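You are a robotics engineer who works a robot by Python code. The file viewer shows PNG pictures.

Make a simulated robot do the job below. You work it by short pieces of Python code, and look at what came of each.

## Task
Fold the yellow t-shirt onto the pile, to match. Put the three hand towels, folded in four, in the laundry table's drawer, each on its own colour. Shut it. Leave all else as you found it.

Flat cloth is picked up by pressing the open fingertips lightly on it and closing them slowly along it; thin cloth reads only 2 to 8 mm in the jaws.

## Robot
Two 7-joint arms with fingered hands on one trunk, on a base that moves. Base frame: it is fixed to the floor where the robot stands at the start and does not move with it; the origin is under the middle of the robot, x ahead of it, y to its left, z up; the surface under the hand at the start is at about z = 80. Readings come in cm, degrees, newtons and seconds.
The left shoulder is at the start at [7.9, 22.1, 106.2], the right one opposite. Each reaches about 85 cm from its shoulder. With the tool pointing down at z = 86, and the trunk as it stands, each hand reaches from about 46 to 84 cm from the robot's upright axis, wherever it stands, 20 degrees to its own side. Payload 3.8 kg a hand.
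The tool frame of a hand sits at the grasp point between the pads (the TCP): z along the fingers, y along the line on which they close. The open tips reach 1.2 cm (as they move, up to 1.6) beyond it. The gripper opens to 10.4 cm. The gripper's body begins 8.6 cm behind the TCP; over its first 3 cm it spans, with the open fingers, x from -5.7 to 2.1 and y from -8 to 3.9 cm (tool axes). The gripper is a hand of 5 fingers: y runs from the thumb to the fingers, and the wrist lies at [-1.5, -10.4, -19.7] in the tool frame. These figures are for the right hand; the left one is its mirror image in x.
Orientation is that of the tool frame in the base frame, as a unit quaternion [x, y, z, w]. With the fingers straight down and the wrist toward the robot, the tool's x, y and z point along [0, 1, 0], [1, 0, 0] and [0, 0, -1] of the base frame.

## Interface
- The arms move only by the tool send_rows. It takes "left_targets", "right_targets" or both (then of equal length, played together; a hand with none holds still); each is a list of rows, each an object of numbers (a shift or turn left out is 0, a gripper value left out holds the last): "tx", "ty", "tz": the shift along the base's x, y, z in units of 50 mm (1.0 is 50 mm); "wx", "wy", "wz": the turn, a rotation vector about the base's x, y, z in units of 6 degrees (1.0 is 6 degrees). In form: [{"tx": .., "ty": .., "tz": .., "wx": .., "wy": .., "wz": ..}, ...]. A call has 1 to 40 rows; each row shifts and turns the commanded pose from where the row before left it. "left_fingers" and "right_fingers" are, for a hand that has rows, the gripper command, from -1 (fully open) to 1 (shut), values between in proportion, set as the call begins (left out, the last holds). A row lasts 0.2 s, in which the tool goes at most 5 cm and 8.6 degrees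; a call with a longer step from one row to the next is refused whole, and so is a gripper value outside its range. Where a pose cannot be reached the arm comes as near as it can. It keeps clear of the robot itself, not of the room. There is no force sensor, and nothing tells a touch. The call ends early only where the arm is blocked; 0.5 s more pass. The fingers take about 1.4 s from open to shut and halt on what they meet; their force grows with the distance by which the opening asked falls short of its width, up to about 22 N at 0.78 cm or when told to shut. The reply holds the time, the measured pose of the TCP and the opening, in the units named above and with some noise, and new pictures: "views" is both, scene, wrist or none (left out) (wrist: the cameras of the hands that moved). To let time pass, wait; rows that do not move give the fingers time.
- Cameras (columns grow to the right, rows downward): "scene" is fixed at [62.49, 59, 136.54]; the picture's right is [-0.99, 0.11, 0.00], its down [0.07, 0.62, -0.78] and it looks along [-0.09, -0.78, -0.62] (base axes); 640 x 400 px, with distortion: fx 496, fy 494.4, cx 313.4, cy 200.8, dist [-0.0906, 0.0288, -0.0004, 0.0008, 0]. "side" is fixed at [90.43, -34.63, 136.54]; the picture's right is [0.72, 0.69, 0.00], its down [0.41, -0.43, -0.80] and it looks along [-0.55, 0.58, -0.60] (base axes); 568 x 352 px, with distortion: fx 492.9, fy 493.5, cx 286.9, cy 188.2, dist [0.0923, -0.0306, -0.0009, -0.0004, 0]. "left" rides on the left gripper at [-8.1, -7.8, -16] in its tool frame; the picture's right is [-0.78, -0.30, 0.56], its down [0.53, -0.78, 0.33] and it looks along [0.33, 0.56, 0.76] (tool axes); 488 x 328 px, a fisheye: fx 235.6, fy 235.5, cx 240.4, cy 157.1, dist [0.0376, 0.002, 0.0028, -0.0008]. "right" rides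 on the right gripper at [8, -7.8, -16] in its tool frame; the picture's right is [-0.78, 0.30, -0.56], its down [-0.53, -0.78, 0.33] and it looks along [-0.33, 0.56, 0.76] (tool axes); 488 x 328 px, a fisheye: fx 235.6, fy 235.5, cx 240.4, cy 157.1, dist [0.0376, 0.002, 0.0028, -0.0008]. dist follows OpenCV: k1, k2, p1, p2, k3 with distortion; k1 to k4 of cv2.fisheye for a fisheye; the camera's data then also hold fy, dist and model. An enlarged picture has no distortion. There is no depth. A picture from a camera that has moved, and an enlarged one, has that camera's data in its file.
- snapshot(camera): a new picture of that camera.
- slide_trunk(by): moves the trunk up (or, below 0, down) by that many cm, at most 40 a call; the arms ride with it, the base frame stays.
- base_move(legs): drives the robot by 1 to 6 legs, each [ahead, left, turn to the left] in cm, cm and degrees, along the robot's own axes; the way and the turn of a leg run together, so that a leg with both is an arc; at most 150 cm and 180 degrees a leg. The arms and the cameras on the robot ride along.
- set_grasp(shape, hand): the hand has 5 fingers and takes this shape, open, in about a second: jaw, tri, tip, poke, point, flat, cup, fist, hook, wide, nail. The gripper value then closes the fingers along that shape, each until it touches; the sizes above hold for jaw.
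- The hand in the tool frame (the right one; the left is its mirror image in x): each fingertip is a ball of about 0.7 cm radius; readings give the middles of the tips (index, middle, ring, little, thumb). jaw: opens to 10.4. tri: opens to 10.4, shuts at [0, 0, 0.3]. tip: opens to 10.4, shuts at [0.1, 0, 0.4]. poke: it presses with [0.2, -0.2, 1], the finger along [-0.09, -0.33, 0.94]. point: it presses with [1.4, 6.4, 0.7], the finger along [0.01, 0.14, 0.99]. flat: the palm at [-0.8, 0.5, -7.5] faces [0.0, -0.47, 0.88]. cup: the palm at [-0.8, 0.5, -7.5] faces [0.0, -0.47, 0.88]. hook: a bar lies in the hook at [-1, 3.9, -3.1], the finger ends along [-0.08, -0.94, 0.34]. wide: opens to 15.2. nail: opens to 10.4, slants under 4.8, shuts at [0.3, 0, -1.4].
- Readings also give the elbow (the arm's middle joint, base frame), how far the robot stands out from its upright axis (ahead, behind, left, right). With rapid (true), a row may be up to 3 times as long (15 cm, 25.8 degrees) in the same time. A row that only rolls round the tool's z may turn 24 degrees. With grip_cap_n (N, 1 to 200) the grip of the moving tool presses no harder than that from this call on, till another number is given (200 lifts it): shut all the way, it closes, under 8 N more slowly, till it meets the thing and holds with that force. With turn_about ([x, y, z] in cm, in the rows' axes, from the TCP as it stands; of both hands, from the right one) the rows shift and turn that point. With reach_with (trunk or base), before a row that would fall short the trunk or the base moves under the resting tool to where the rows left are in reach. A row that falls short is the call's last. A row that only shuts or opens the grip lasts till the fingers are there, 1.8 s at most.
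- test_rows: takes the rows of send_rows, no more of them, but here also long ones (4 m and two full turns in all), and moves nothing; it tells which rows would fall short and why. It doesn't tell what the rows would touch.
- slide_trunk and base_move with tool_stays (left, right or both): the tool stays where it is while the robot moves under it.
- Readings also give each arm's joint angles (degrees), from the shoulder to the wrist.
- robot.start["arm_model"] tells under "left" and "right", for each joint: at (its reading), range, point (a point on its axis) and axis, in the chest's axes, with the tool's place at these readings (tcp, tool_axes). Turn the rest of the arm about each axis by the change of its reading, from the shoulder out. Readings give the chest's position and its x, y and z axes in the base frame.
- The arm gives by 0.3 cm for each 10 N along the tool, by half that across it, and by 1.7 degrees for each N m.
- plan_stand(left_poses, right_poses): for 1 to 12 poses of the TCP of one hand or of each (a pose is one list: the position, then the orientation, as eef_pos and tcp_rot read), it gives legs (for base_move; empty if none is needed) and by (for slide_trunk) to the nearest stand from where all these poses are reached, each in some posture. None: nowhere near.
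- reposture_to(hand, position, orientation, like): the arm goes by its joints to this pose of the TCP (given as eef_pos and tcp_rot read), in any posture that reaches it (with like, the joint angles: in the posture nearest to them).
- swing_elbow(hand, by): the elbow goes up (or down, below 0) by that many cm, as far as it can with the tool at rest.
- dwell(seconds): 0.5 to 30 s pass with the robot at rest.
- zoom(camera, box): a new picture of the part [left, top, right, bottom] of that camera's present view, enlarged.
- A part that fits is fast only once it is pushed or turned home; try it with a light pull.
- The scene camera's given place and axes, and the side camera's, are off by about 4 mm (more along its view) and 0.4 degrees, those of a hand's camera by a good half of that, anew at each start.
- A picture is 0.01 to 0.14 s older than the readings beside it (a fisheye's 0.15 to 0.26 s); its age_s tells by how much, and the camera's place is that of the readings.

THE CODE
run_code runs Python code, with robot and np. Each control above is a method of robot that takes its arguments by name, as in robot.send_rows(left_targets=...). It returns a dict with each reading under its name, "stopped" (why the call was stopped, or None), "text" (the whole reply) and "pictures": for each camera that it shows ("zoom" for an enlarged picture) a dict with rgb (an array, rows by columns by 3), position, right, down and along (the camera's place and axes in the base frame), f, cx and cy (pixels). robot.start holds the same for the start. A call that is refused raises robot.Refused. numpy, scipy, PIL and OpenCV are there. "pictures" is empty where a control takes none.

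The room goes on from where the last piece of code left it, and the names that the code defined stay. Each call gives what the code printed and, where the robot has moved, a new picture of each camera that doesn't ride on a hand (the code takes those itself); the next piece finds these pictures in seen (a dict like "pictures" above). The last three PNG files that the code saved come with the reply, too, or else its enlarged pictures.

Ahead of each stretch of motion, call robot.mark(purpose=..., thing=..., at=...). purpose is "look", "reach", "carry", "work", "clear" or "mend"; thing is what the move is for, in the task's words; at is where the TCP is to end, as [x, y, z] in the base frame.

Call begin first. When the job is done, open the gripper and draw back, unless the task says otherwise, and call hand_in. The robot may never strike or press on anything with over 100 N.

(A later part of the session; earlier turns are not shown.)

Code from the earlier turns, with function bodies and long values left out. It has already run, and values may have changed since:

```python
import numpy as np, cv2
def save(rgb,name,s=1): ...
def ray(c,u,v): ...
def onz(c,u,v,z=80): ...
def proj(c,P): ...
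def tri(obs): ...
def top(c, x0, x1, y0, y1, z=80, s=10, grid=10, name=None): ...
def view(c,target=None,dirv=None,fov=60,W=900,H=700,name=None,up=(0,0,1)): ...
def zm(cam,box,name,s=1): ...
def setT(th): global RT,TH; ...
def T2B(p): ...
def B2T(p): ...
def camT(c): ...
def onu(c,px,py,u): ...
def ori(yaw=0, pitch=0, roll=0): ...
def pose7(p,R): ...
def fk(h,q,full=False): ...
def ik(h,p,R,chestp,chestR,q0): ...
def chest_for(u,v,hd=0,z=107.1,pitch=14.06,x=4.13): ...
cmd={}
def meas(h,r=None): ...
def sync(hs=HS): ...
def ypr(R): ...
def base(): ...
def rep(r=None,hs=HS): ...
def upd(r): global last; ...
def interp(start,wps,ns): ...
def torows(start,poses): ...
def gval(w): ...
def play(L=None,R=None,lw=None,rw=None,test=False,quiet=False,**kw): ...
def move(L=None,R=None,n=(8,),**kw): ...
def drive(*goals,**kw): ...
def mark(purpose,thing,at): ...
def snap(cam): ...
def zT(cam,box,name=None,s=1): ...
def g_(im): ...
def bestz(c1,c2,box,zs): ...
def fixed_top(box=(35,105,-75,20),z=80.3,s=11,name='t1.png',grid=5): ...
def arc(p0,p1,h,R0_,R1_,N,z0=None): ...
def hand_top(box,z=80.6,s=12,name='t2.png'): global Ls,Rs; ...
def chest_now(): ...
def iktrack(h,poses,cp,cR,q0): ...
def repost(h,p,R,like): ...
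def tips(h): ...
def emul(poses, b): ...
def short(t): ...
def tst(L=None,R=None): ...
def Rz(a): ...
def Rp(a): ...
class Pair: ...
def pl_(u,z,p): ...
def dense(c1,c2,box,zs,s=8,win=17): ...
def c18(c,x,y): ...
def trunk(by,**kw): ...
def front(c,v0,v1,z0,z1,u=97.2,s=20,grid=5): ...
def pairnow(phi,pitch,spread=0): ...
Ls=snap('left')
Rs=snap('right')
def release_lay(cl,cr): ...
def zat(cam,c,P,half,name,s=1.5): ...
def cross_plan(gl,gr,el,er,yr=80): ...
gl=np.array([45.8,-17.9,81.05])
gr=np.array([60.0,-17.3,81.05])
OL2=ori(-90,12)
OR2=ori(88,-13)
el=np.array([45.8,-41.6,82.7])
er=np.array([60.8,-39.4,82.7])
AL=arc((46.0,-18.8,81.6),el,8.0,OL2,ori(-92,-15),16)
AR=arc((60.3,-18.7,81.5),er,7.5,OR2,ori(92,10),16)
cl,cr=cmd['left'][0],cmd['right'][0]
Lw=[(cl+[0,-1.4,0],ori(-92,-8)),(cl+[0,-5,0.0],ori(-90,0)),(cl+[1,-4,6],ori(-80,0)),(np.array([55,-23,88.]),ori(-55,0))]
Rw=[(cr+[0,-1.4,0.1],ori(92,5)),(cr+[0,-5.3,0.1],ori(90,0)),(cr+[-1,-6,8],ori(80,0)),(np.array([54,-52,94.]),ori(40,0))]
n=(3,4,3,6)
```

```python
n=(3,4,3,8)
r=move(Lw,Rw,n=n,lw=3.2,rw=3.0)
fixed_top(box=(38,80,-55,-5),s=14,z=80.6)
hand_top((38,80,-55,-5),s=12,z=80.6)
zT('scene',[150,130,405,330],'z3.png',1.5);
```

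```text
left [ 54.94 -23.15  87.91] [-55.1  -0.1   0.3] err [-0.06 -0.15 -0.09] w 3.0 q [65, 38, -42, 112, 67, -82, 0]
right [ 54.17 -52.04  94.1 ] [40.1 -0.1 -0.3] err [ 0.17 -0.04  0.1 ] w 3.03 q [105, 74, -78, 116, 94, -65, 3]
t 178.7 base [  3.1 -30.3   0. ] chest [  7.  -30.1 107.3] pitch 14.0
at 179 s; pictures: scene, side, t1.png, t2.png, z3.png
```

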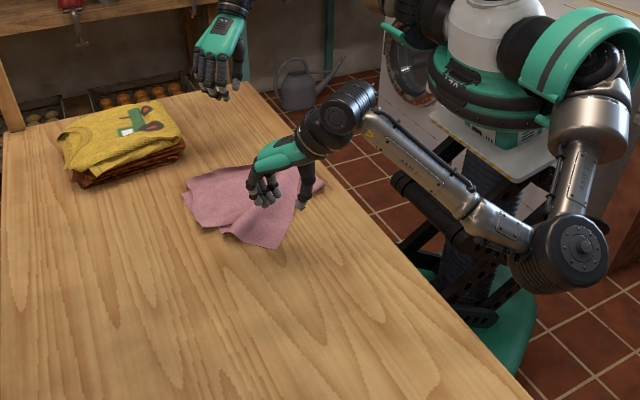

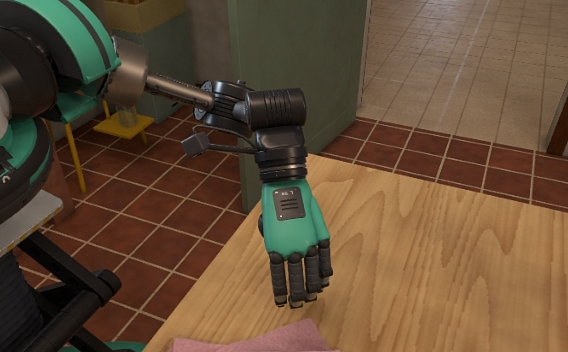

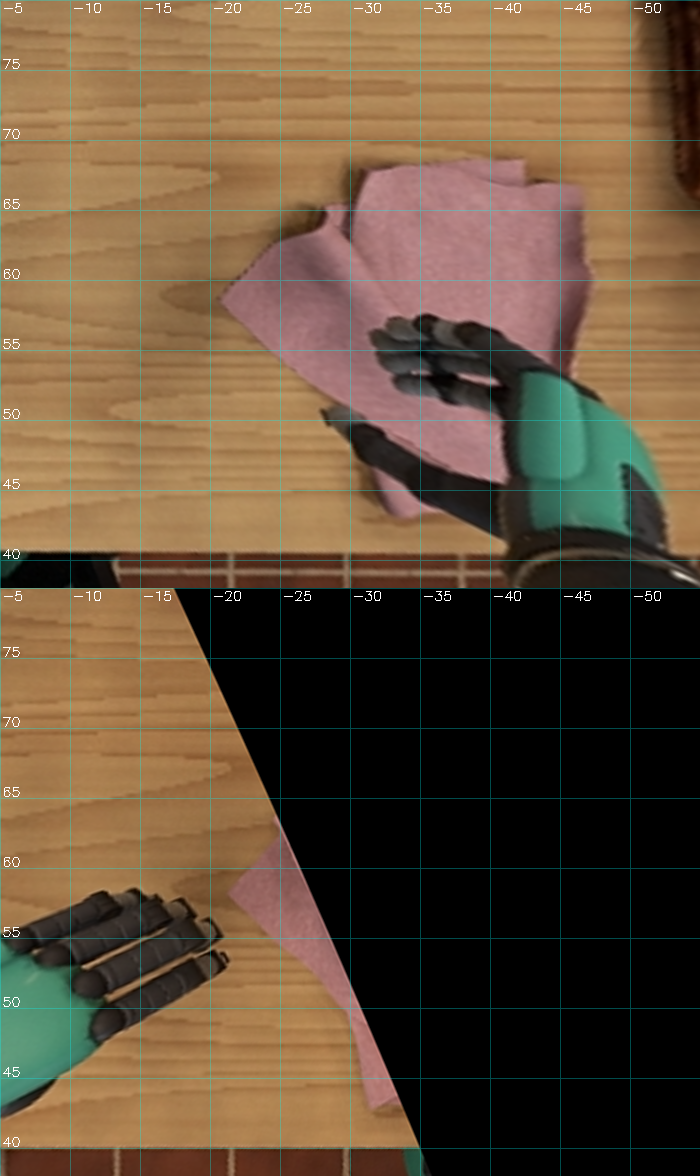

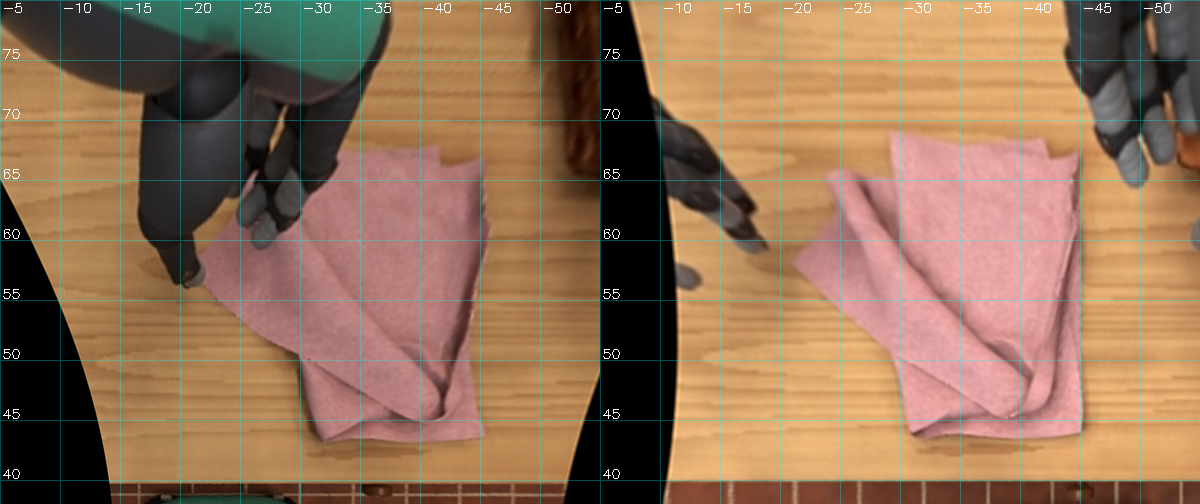

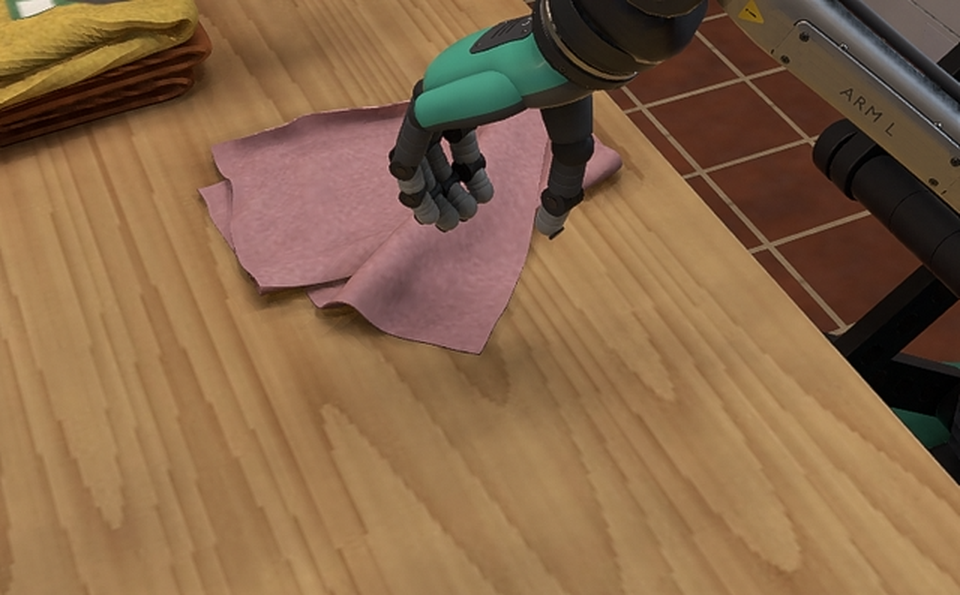

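```python
gl=np.array([58.4,-24.1,81.0]); OL=ori(-88,1)
mark('mend','pink hand towel',gl)
r=move([(gl+[0,0,2.5],OL),(gl,OL)],None,n=(5,3))
print(tips('left'))
r=move([(gl+[0,-0.2,-0.05],OL)],None,n=(4,),lw=0,grip_cap_n=7)
print(tips('left'))
zT('left',[180,120,340,270],'z1.png',1.3)
el=np.array([63.0,-41.0,83.0])
AL=arc((58.4,-24.3,81.4),el,7.0,OL,ori(-45,-12),14)
mark('work','pink hand towel',el)
r=play(AL[:4],None,lw=0,grip_cap_n=200)
zT('scene',[150,130,405,330],'z3.png',1.5);
```

```text
left [ 58.2  -24.11  81.36] [-88.4   1.    0.3] err [-0.2  -0.01  0.36] w 3.24 q [66, 29, -45, 87, 83, -83, -47]
t 180.8 base [  3.1 -30.3   0. ] chest [  6.9 -30.  107.2] pitch 13.9
[[ 57.68 -26.33  80.92]
 [ 59.39 -26.38  80.98]
 [ 61.06 -26.44  81.42]
 [ 62.47 -26.5   82.59]
 [ 58.1  -21.7   81.07]]
left [ 58.3  -24.37  81.29] [-88.3   0.9   0.3] err [-0.1  -0.07  0.34] w 0.0 q [66, 29, -45, 87, 82, -83, -46]
t 182.2 base [  3.1 -30.3   0. ] chest [  6.9 -30.  107.2] pitch 13.9
[[ 57.69 -24.82  80.87]
 [ 59.43 -24.78  80.88]
 [ 61.09 -24.58  81.26]
 [ 62.58 -25.09  82.48]
 [ 58.37 -23.12  81.  ]]
left [ 58.93 -27.08  86.71] [-80.9  -1.   -0.7] err [-0.24  0.03  0.08] w 0.0 q [73, 25, -46, 87, 78, -86, -33]
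t 183.9 base [  3.1 -30.3   0. ] chest [  7.  -30.1 107.2] pitch 14.0
at 184 s; pictures: scene, side, z1.png, z3.png
```

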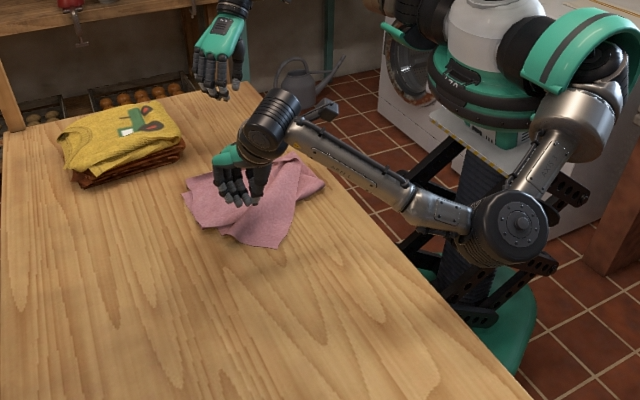

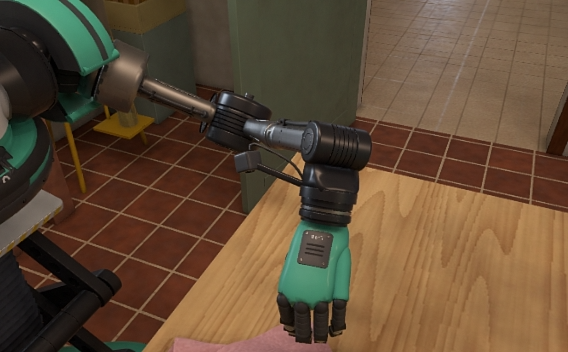

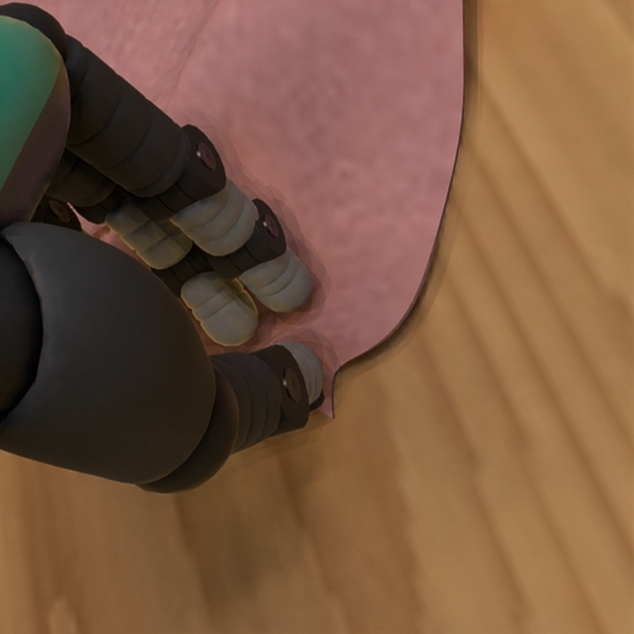

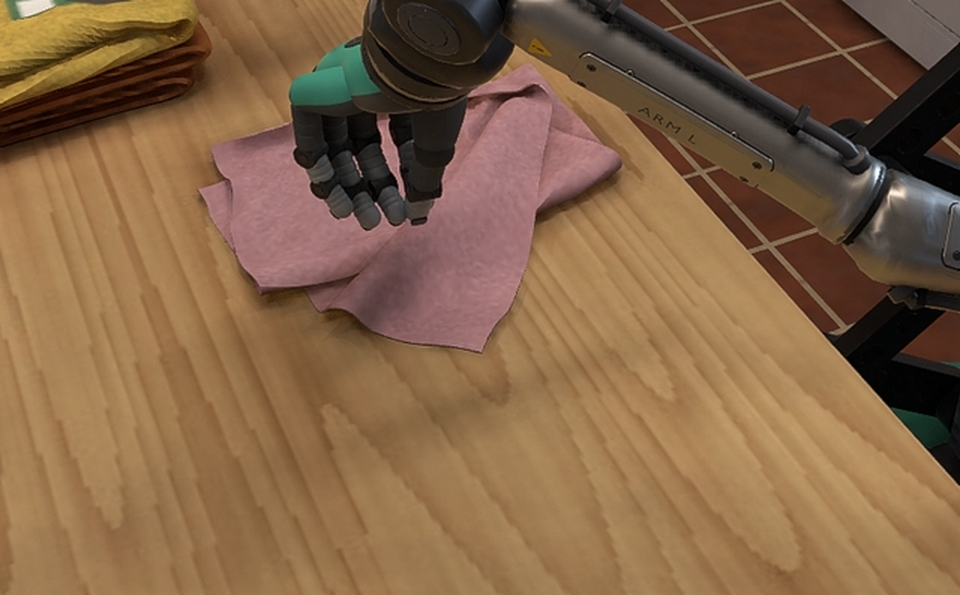

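```python
gl=np.array([57.9,-25.1,80.95]); OL=ori(-98,1)
mark('mend','pink hand towel',gl)
r=move([(gl+[0,0,3],OL),(gl,OL)],None,n=(4,3),lw=5.6)
print(tips('left'))
zT('left',[180,120,340,270],'z2.png',1.3)
r=move([(gl+[0,0,-0.05],OL)],None,n=(5,),lw=0,grip_cap_n=7)
print(tips('left'))
zT('left',[180,120,340,270],'z1.png',1.3); zT('scene',[200,170,340,270],'z3.png',1.5);
```

```text
left [ 57.74 -25.18  81.41] [-98.2   1.1   0.6] err [-0.16 -0.08  0.46] w 5.54 q [68, 26, -45, 82, 85, -88, -56]
t 186.2 base [  3.1 -30.3   0. ] chest [  6.8 -30.  107.3] pitch 13.9
[[ 56.63 -28.57  80.98]
 [ 58.35 -28.75  81.05]
 [ 59.89 -29.1   81.46]
 [ 61.44 -29.54  82.74]
 [ 58.26 -21.6   81.01]]
left [ 57.69 -25.28  81.21] [-98.2   0.9   0.5] err [-0.21 -0.18  0.31] w 3.23 q [68, 26, -45, 83, 85, -88, -56]
t 187.7 base [  3.1 -30.3   0. ] chest [  6.9 -30.  107.3] pitch 13.9
[[ 56.83 -27.43  80.81]
 [ 58.45 -27.38  80.95]
 [ 60.13 -27.24  81.27]
 [ 61.66 -27.85  82.49]
 [ 58.16 -22.7   80.9 ]]
at 189 s; pictures: scene, side, z2.png, z1.png, z3.png
```

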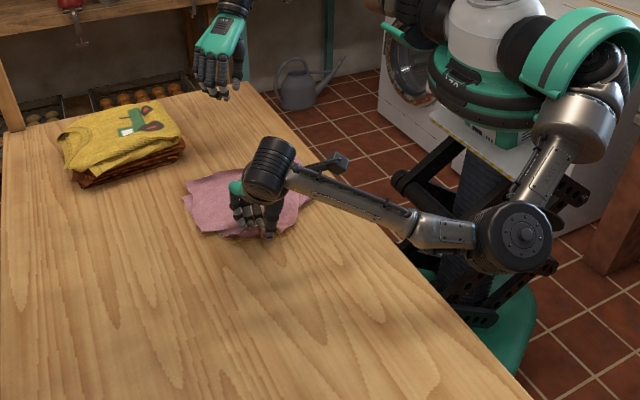

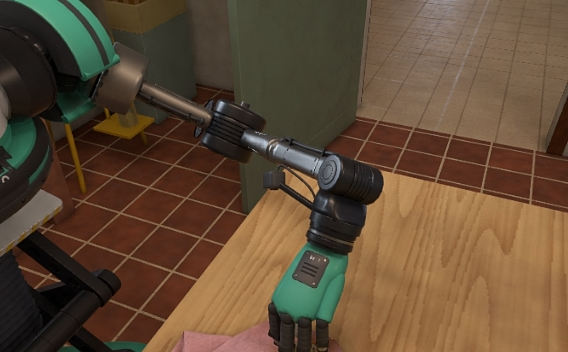

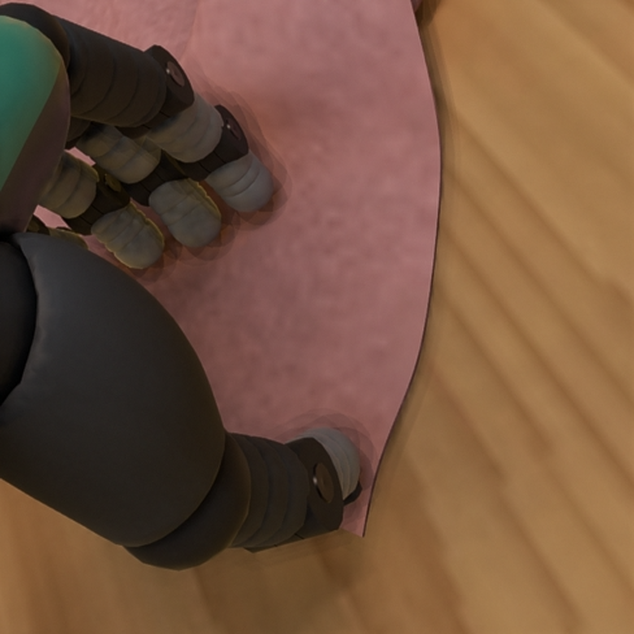

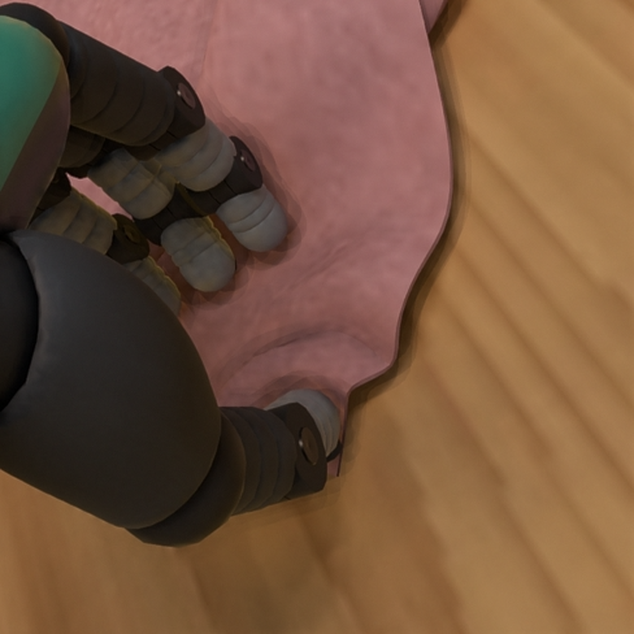

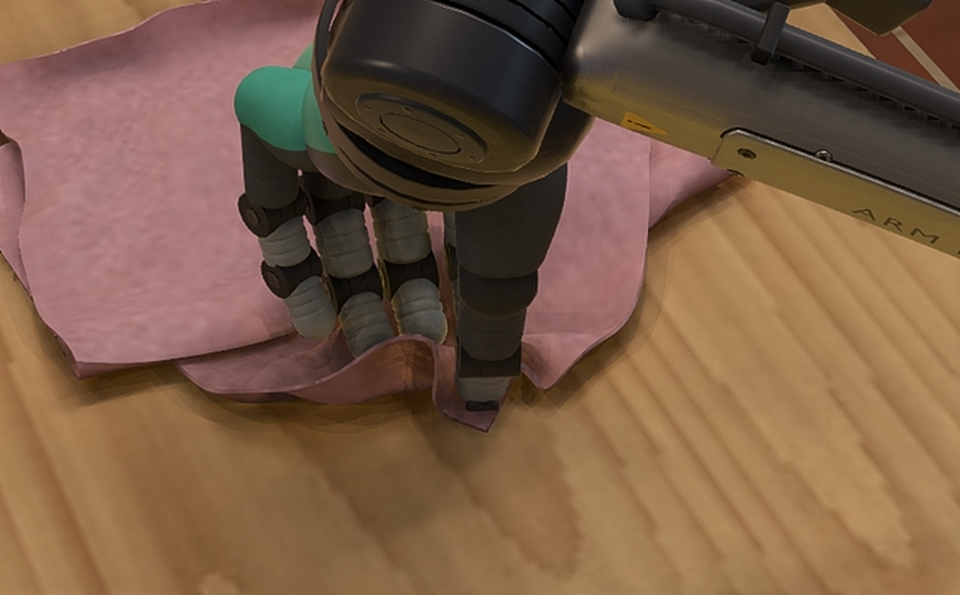

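```python
r=move([(gl+[0,0,0.0],OL)],None,n=(3,),lw=0,grip_cap_n=200)
print(tips('left'))
zT('left',[180,120,340,270],'z1.png',1.3); zT('scene',[200,170,340,270],'z3.png',1.5);
```

```text
left [ 57.82 -25.27  81.28] [-98.2   1.    0.4] err [-0.08 -0.17  0.33] w 0.03 q [68, 26, -45, 82, 85, -88, -56]
t 190.1 base [  3.1 -30.3   0. ] chest [  6.9 -30.  107.2] pitch 13.9
[[ 56.99 -26.08  80.95]
 [ 58.82 -25.04  80.99]
 [ 60.52 -25.51  81.29]
 [ 62.08 -25.92  82.57]
 [ 57.74 -25.86  81.35]]
at 190 s; pictures: scene, side, z1.png, z3.png
```

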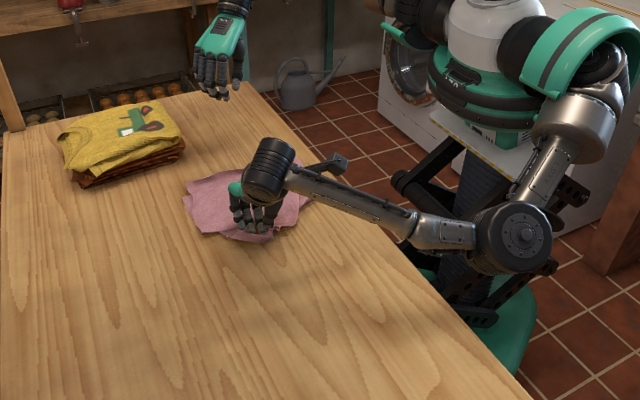

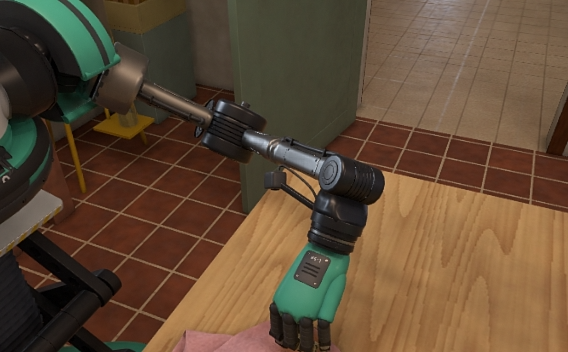

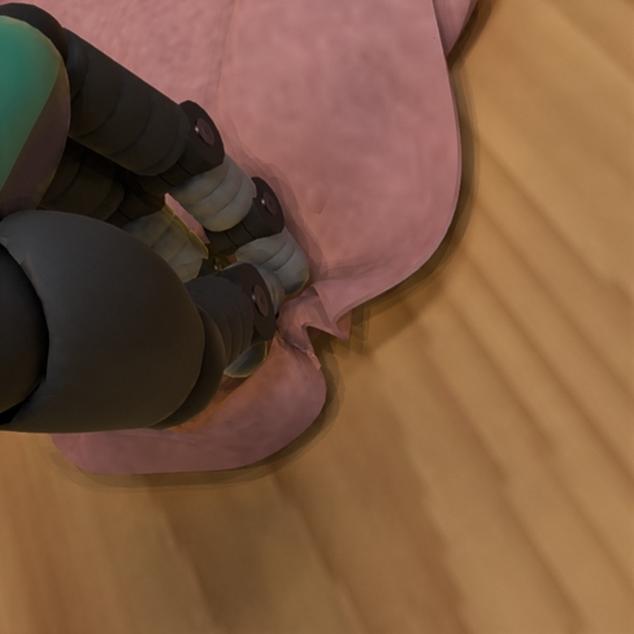

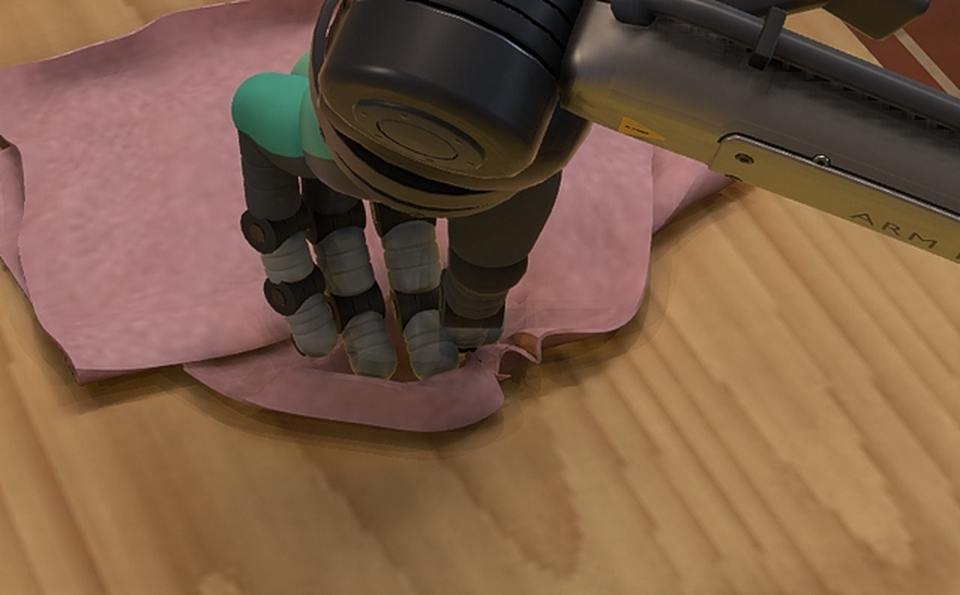

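```python
el=np.array([62.6,-40.8,83.2])
AL=arc((57.9,-25.2,81.3),el,6.5,OL,ori(-45,-10),14)
mark('work','pink hand towel',el)
r=play(AL[:5],None,lw=0)
zT('scene',[150,130,405,330],'z3.png',1.5); zT('left',[150,100,370,290],'z1.png',1.3);
```

```text
left [ 59.12 -29.42  87.35] [-84.1  -1.7  -0.8] err [-0.01 -0.1  -0.05] w 0.03 q [76, 21, -48, 84, 79, -87, -34]
t 191.8 base [  3.1 -30.3   0. ] chest [  7.  -30.1 107.3] pitch 14.1
at 192 s; pictures: scene, side, z3.png, z1.png
```

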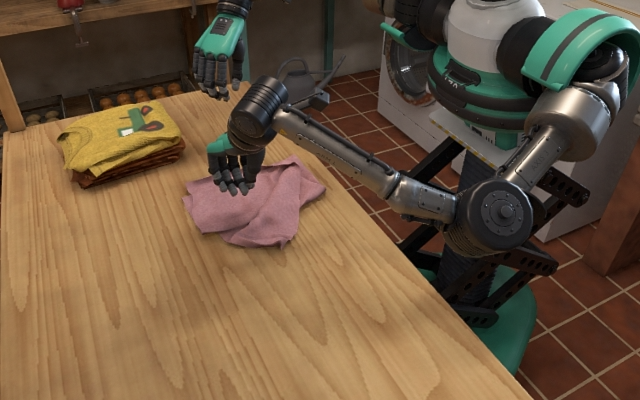

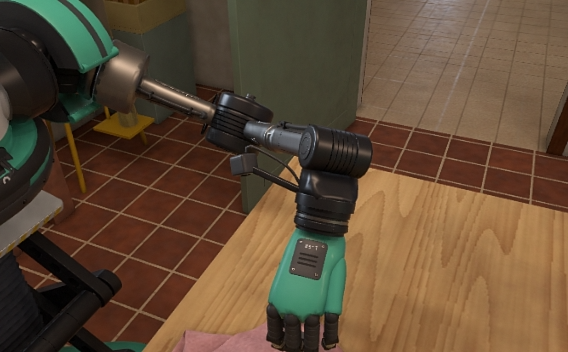

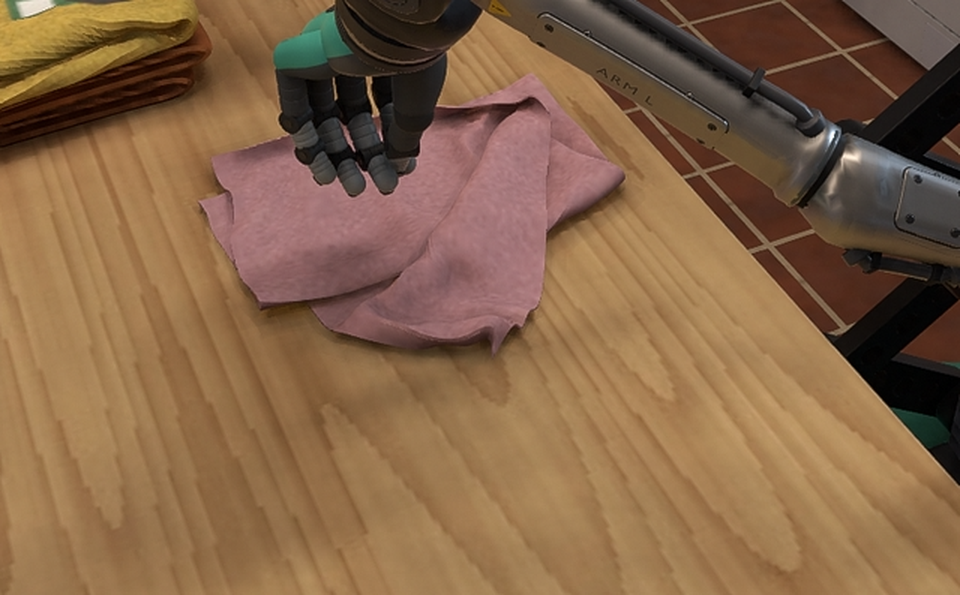

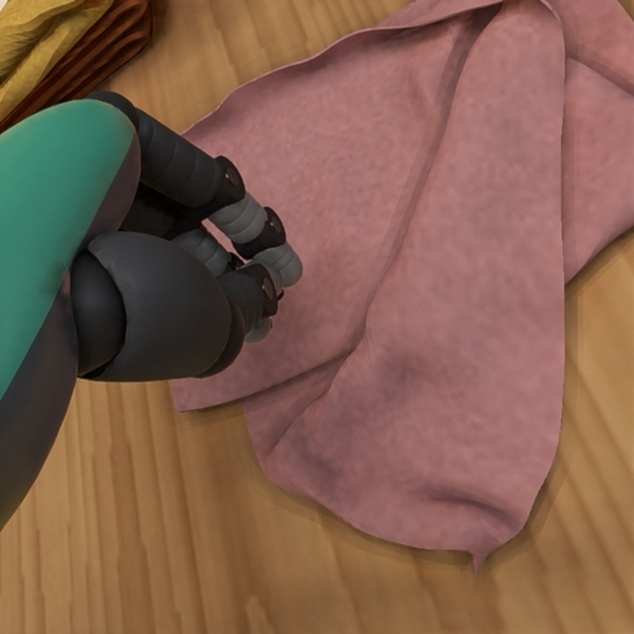

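```python
zs=zT('scene',[215,190,325,265],'z3.png',1.5); zl=zT('left',[215,200,345,290],'z1.png',1.5)
hand_top((40,72,-48,-14),s=20,z=80.5)
```

```text
at 192 s; pictures: z3.png, z1.png, t2.png
```

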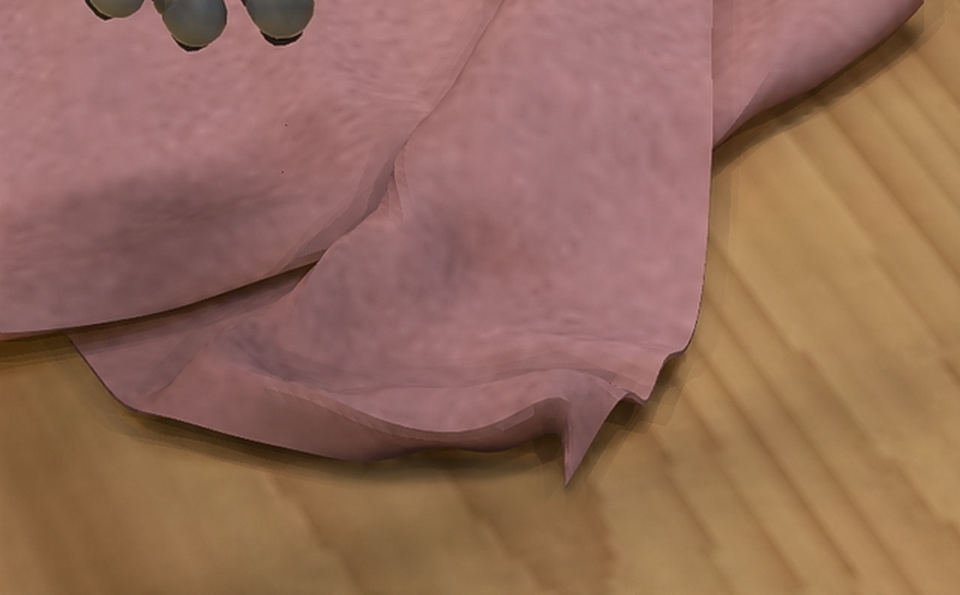

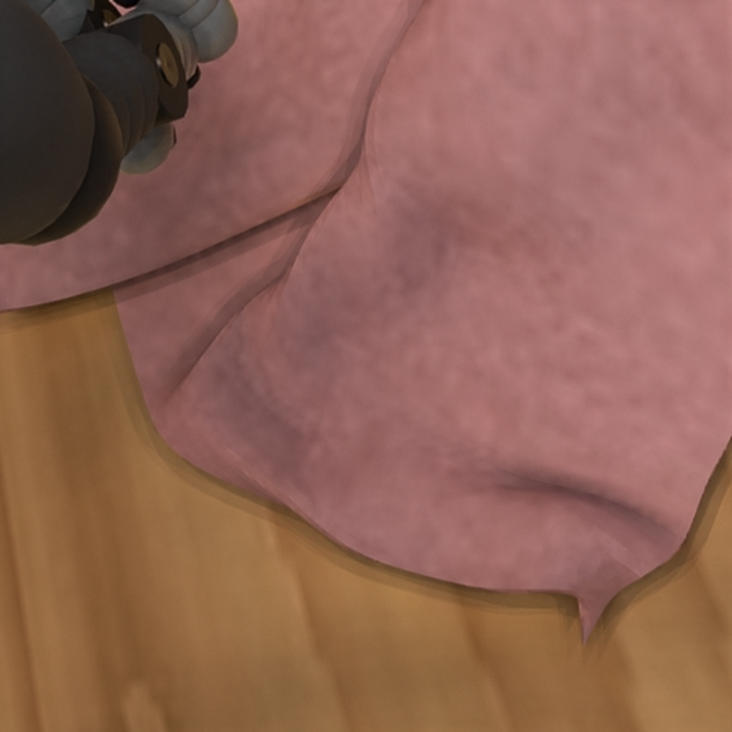

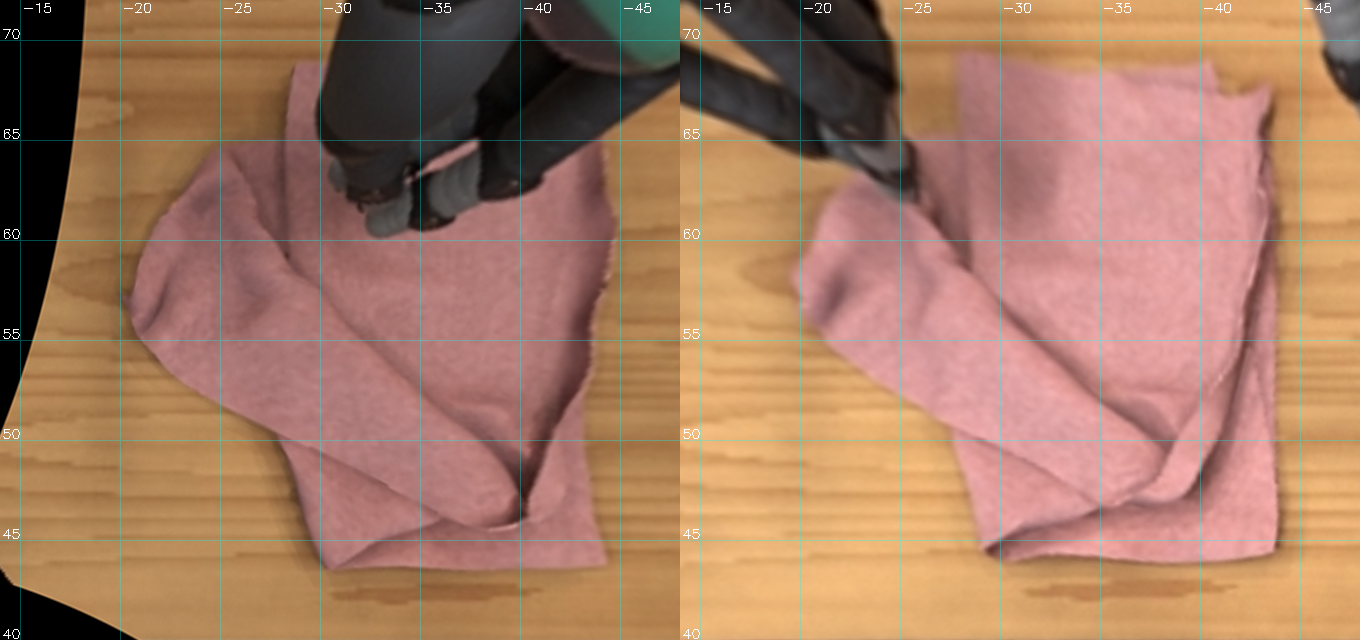

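```python
gl=np.array([57.7,-22.4,81.2]); OL=ori(-92,2)
mark('mend','pink hand towel',gl)
r=move([(gl+[0,0,3.2],OL),(gl,OL)],None,n=(5,3),lw=4.4)
print(tips('left'))
r=move([(gl+[0,0,-0.05],OL)],None,n=(5,),lw=0,grip_cap_n=7)
print(tips('left'))
zT('left',[180,120,340,270],'z1.png',1.3); zT('scene',[210,180,340,270],'z3.png',1.5);
```

```text
left [ 57.45 -22.57  81.3 ] [-92.2   2.    0.4] err [-0.25 -0.17  0.1 ] w 4.35 q [65, 31, -43, 88, 85, -85, -52]
t 193.8 base [  3.1 -30.3   0. ] chest [  7.  -30.1 107.3] pitch 14.0
[[ 56.75 -25.44  81.  ]
 [ 58.5  -25.51  80.99]
 [ 60.11 -25.56  81.4 ]
 [ 61.49 -25.84  82.64]
 [ 57.62 -19.5   80.93]]
left [ 57.47 -22.46  81.32] [-92.2   1.8   0.5] err [-0.23 -0.06  0.17] w 1.16 q [65, 31, -43, 88, 85, -85, -52]
t 195.3 base [  3.1 -30.3   0. ] chest [  7.  -30.  107.2] pitch 14.0
[[ 56.78 -23.5   80.96]
 [ 58.51 -23.35  80.97]
 [ 60.29 -23.47  81.39]
 [ 61.71 -24.08  82.51]
 [ 57.53 -20.41  80.84]]
at 196 s; pictures: scene, side, z1.png, z3.png
```

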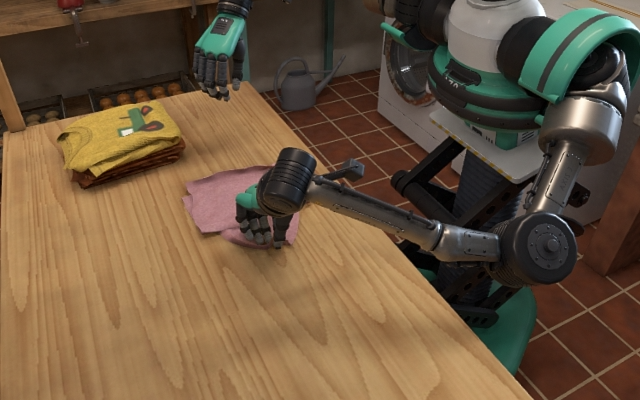

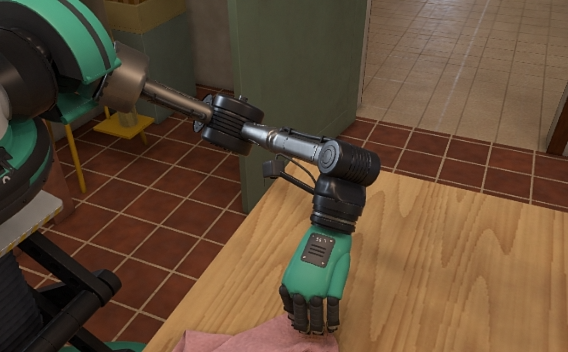

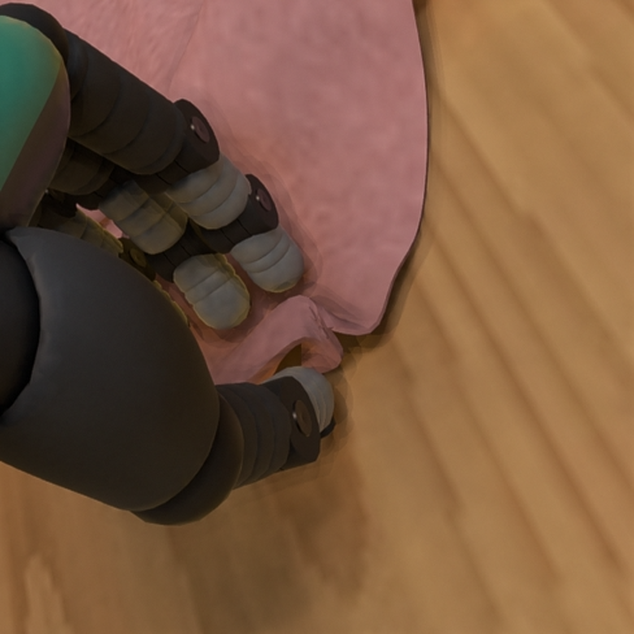

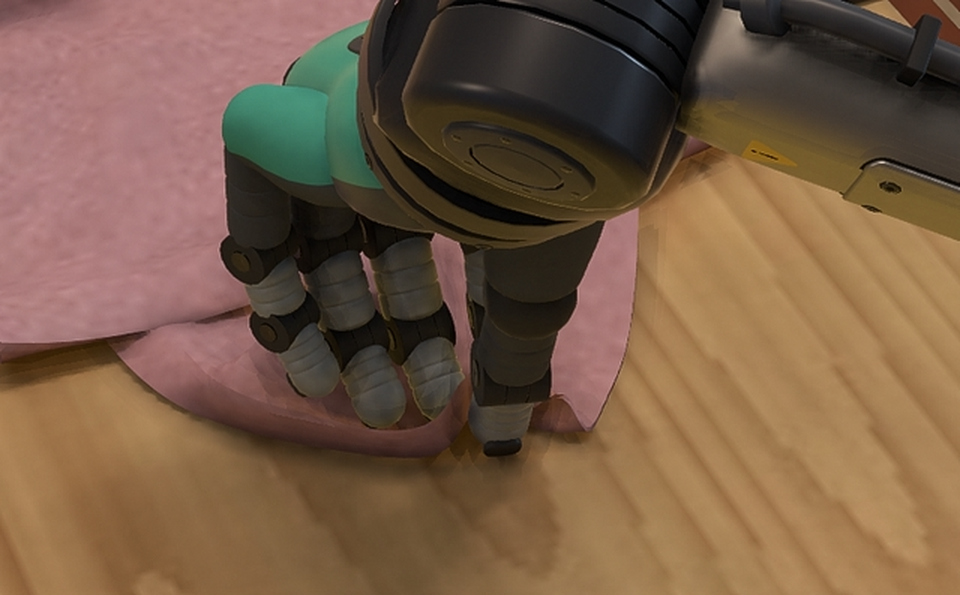

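```python
r=move([(gl+[0,0,0.05],OL)],None,n=(2,),lw=0,grip_cap_n=12)
print(tips('left'))
zT('left',[200,150,320,260],'z2.png',1.3)
el=np.array([63.2,-40.6,83.2])
AL=arc((57.7,-22.4,81.3),el,7.0,OL,ori(-45,-10),14)
mark('work','pink hand towel',el)
r=play(AL[:3],None,lw=0)
print(tips('left'))
zT('scene',[170,150,370,290],'z3.png',1.5); zT('left',[150,100,370,290],'z1.png',1.3);
```

```text
left [ 57.45 -22.58  81.4 ] [-92.3   1.9   0.3] err [-0.25 -0.18  0.15] w 0.0 q [65, 31, -43, 88, 85, -85, -52]
t 196.7 base [  3.1 -30.3  -0.1] chest [  7.  -30.1 107.2] pitch 14.0
[[ 57.11 -22.94  81.  ]
 [ 58.68 -22.66  80.93]
 [ 60.18 -22.71  81.44]
 [ 61.7  -22.88  82.77]
 [ 57.7  -21.41  80.84]]
left [ 57.99 -24.23  84.91] [-87.6   0.9  -0.1] err [-0.23 -0.1  -0.24] w 0.0 q [70, 29, -44, 89, 84, -86, -43]
t 197.8 base [  3.1 -30.3   0. ] chest [  7.  -30.1 107.2] pitch 14.0
[[ 57.68 -24.61  84.51]
 [ 59.22 -24.19  84.43]
 [ 60.72 -24.13  84.94]
 [ 62.26 -24.2   86.25]
 [ 58.14 -23.03  84.37]]
at 198 s; pictures: scene, side, z2.png, z3.png, z1.png
```

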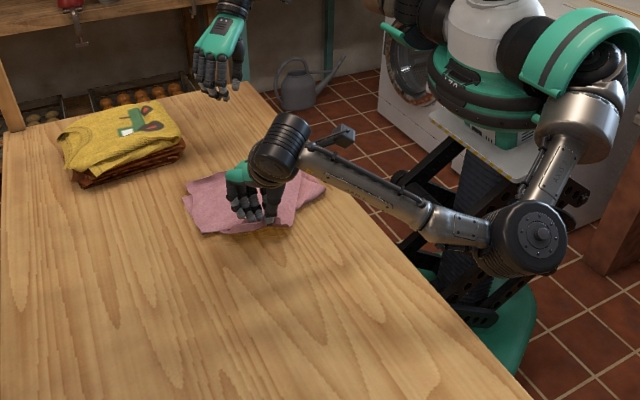

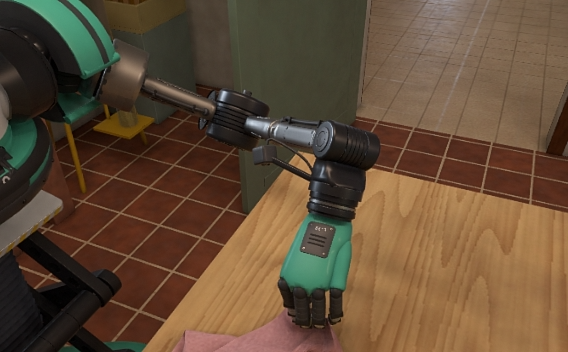

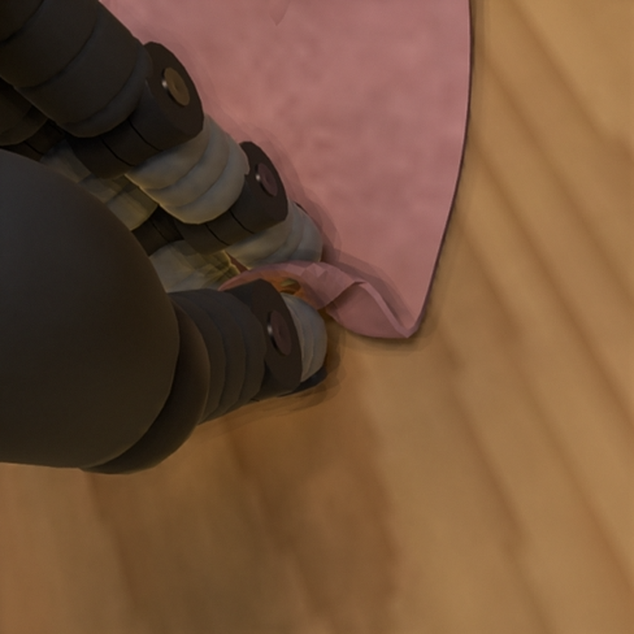

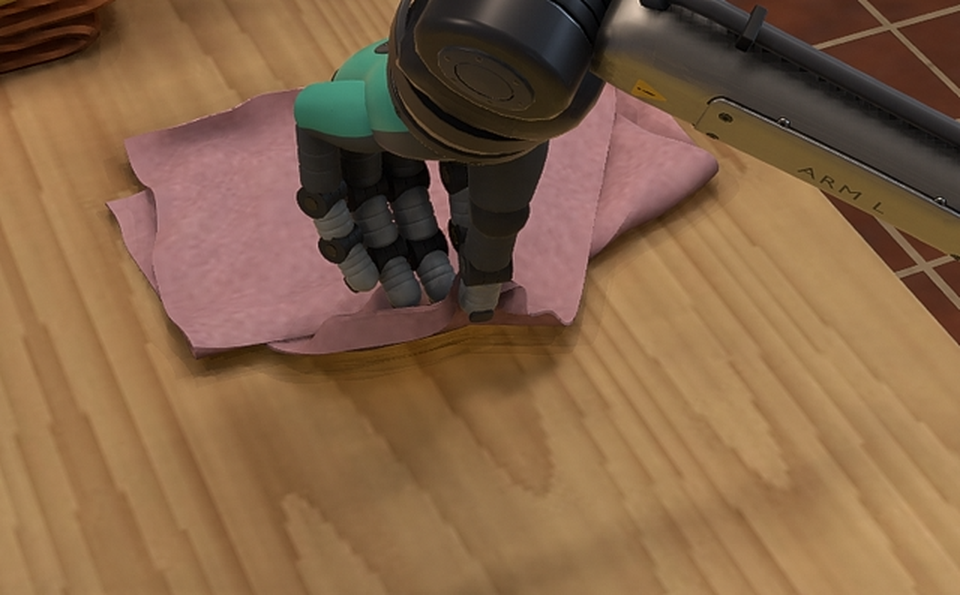

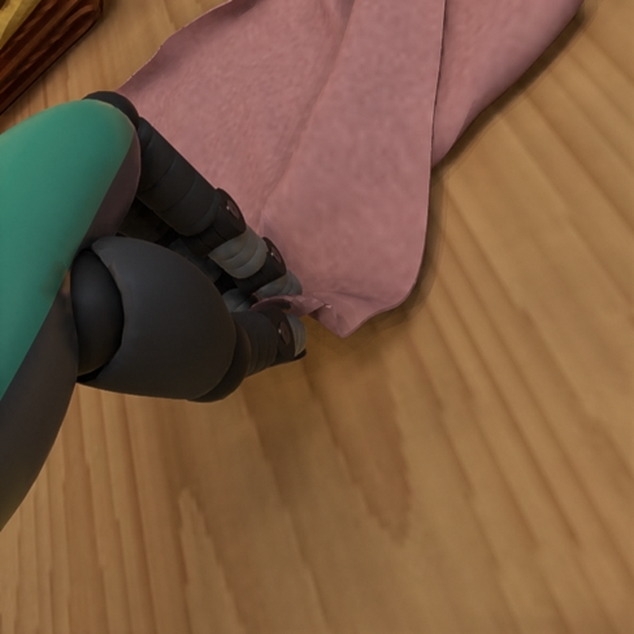

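```python
r=play(AL[3:],None)
hand_top((40,72,-48,-14),s=20,z=81)
zT('scene',[160,135,360,275],'z3.png',1.5);
```

```text
left [ 62.97 -40.67  83.16] [-45.   -9.9   0. ] err [-0.23 -0.07 -0.04] w 0.0 q [82, 1, -60, 66, 52, -79, 9]
t 200.3 base [  3.1 -30.3   0. ] chest [  7.  -30.  107.2] pitch 14.0
at 200 s; pictures: scene, side, t2.png, z3.png
```

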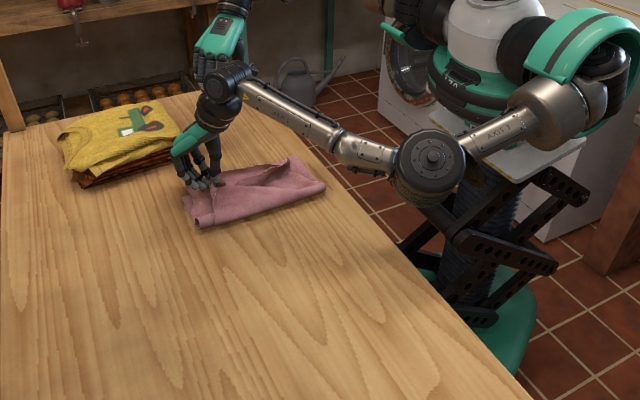

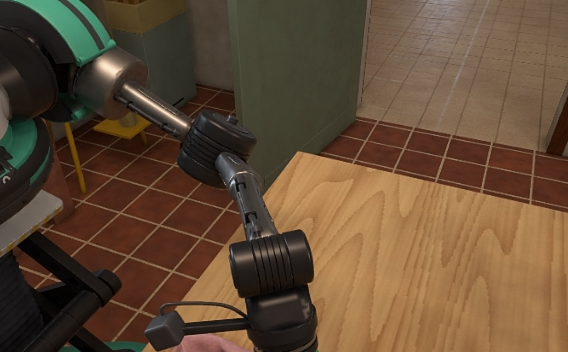

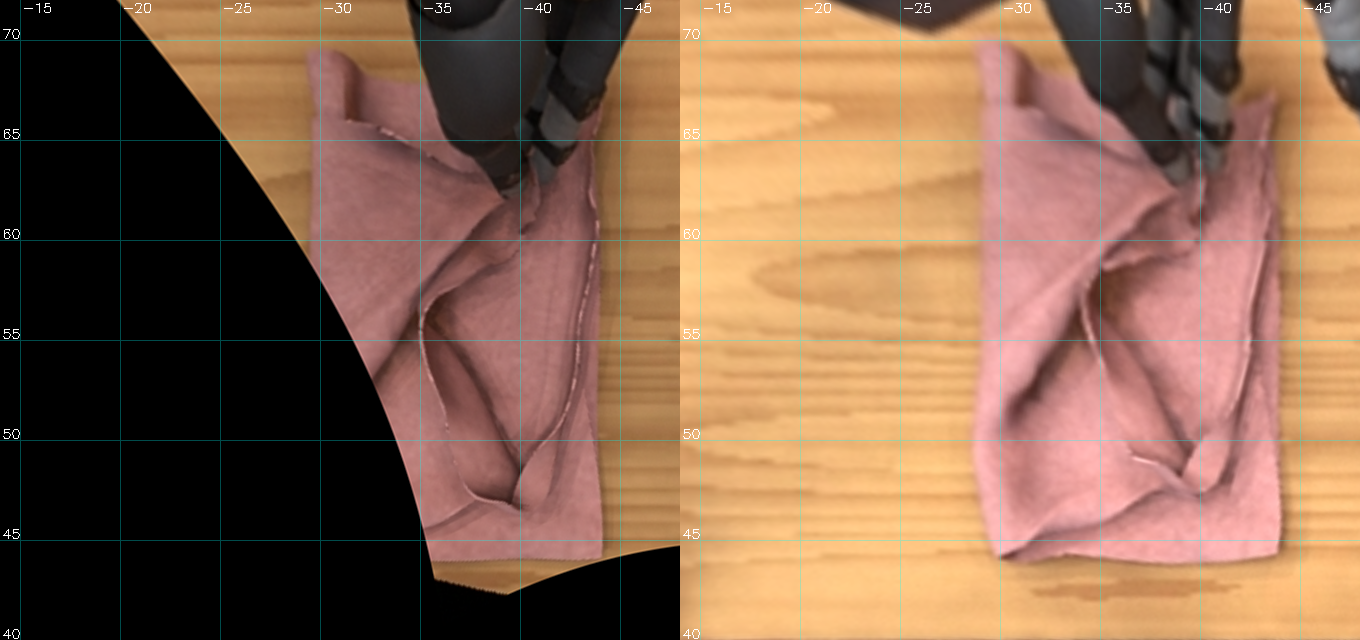

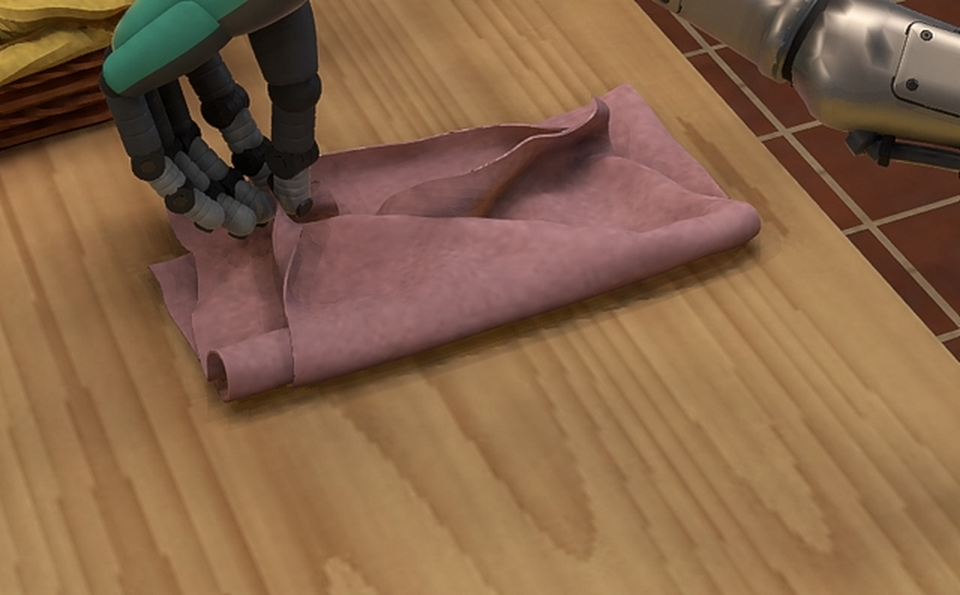

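```python
zs=zat('scene',snap('scene'),(48,-39,81.5),(48,30),'z3.png',1.5); zl=zat('left',Ls,(49,-39,81.5),55,'z1.png',1.3); zr=zat('right',Rs,(48,-39,81.5),50,'z2.png',1.3)
```

```text
at 200 s; pictures: z3.png, z1.png, z2.png
```

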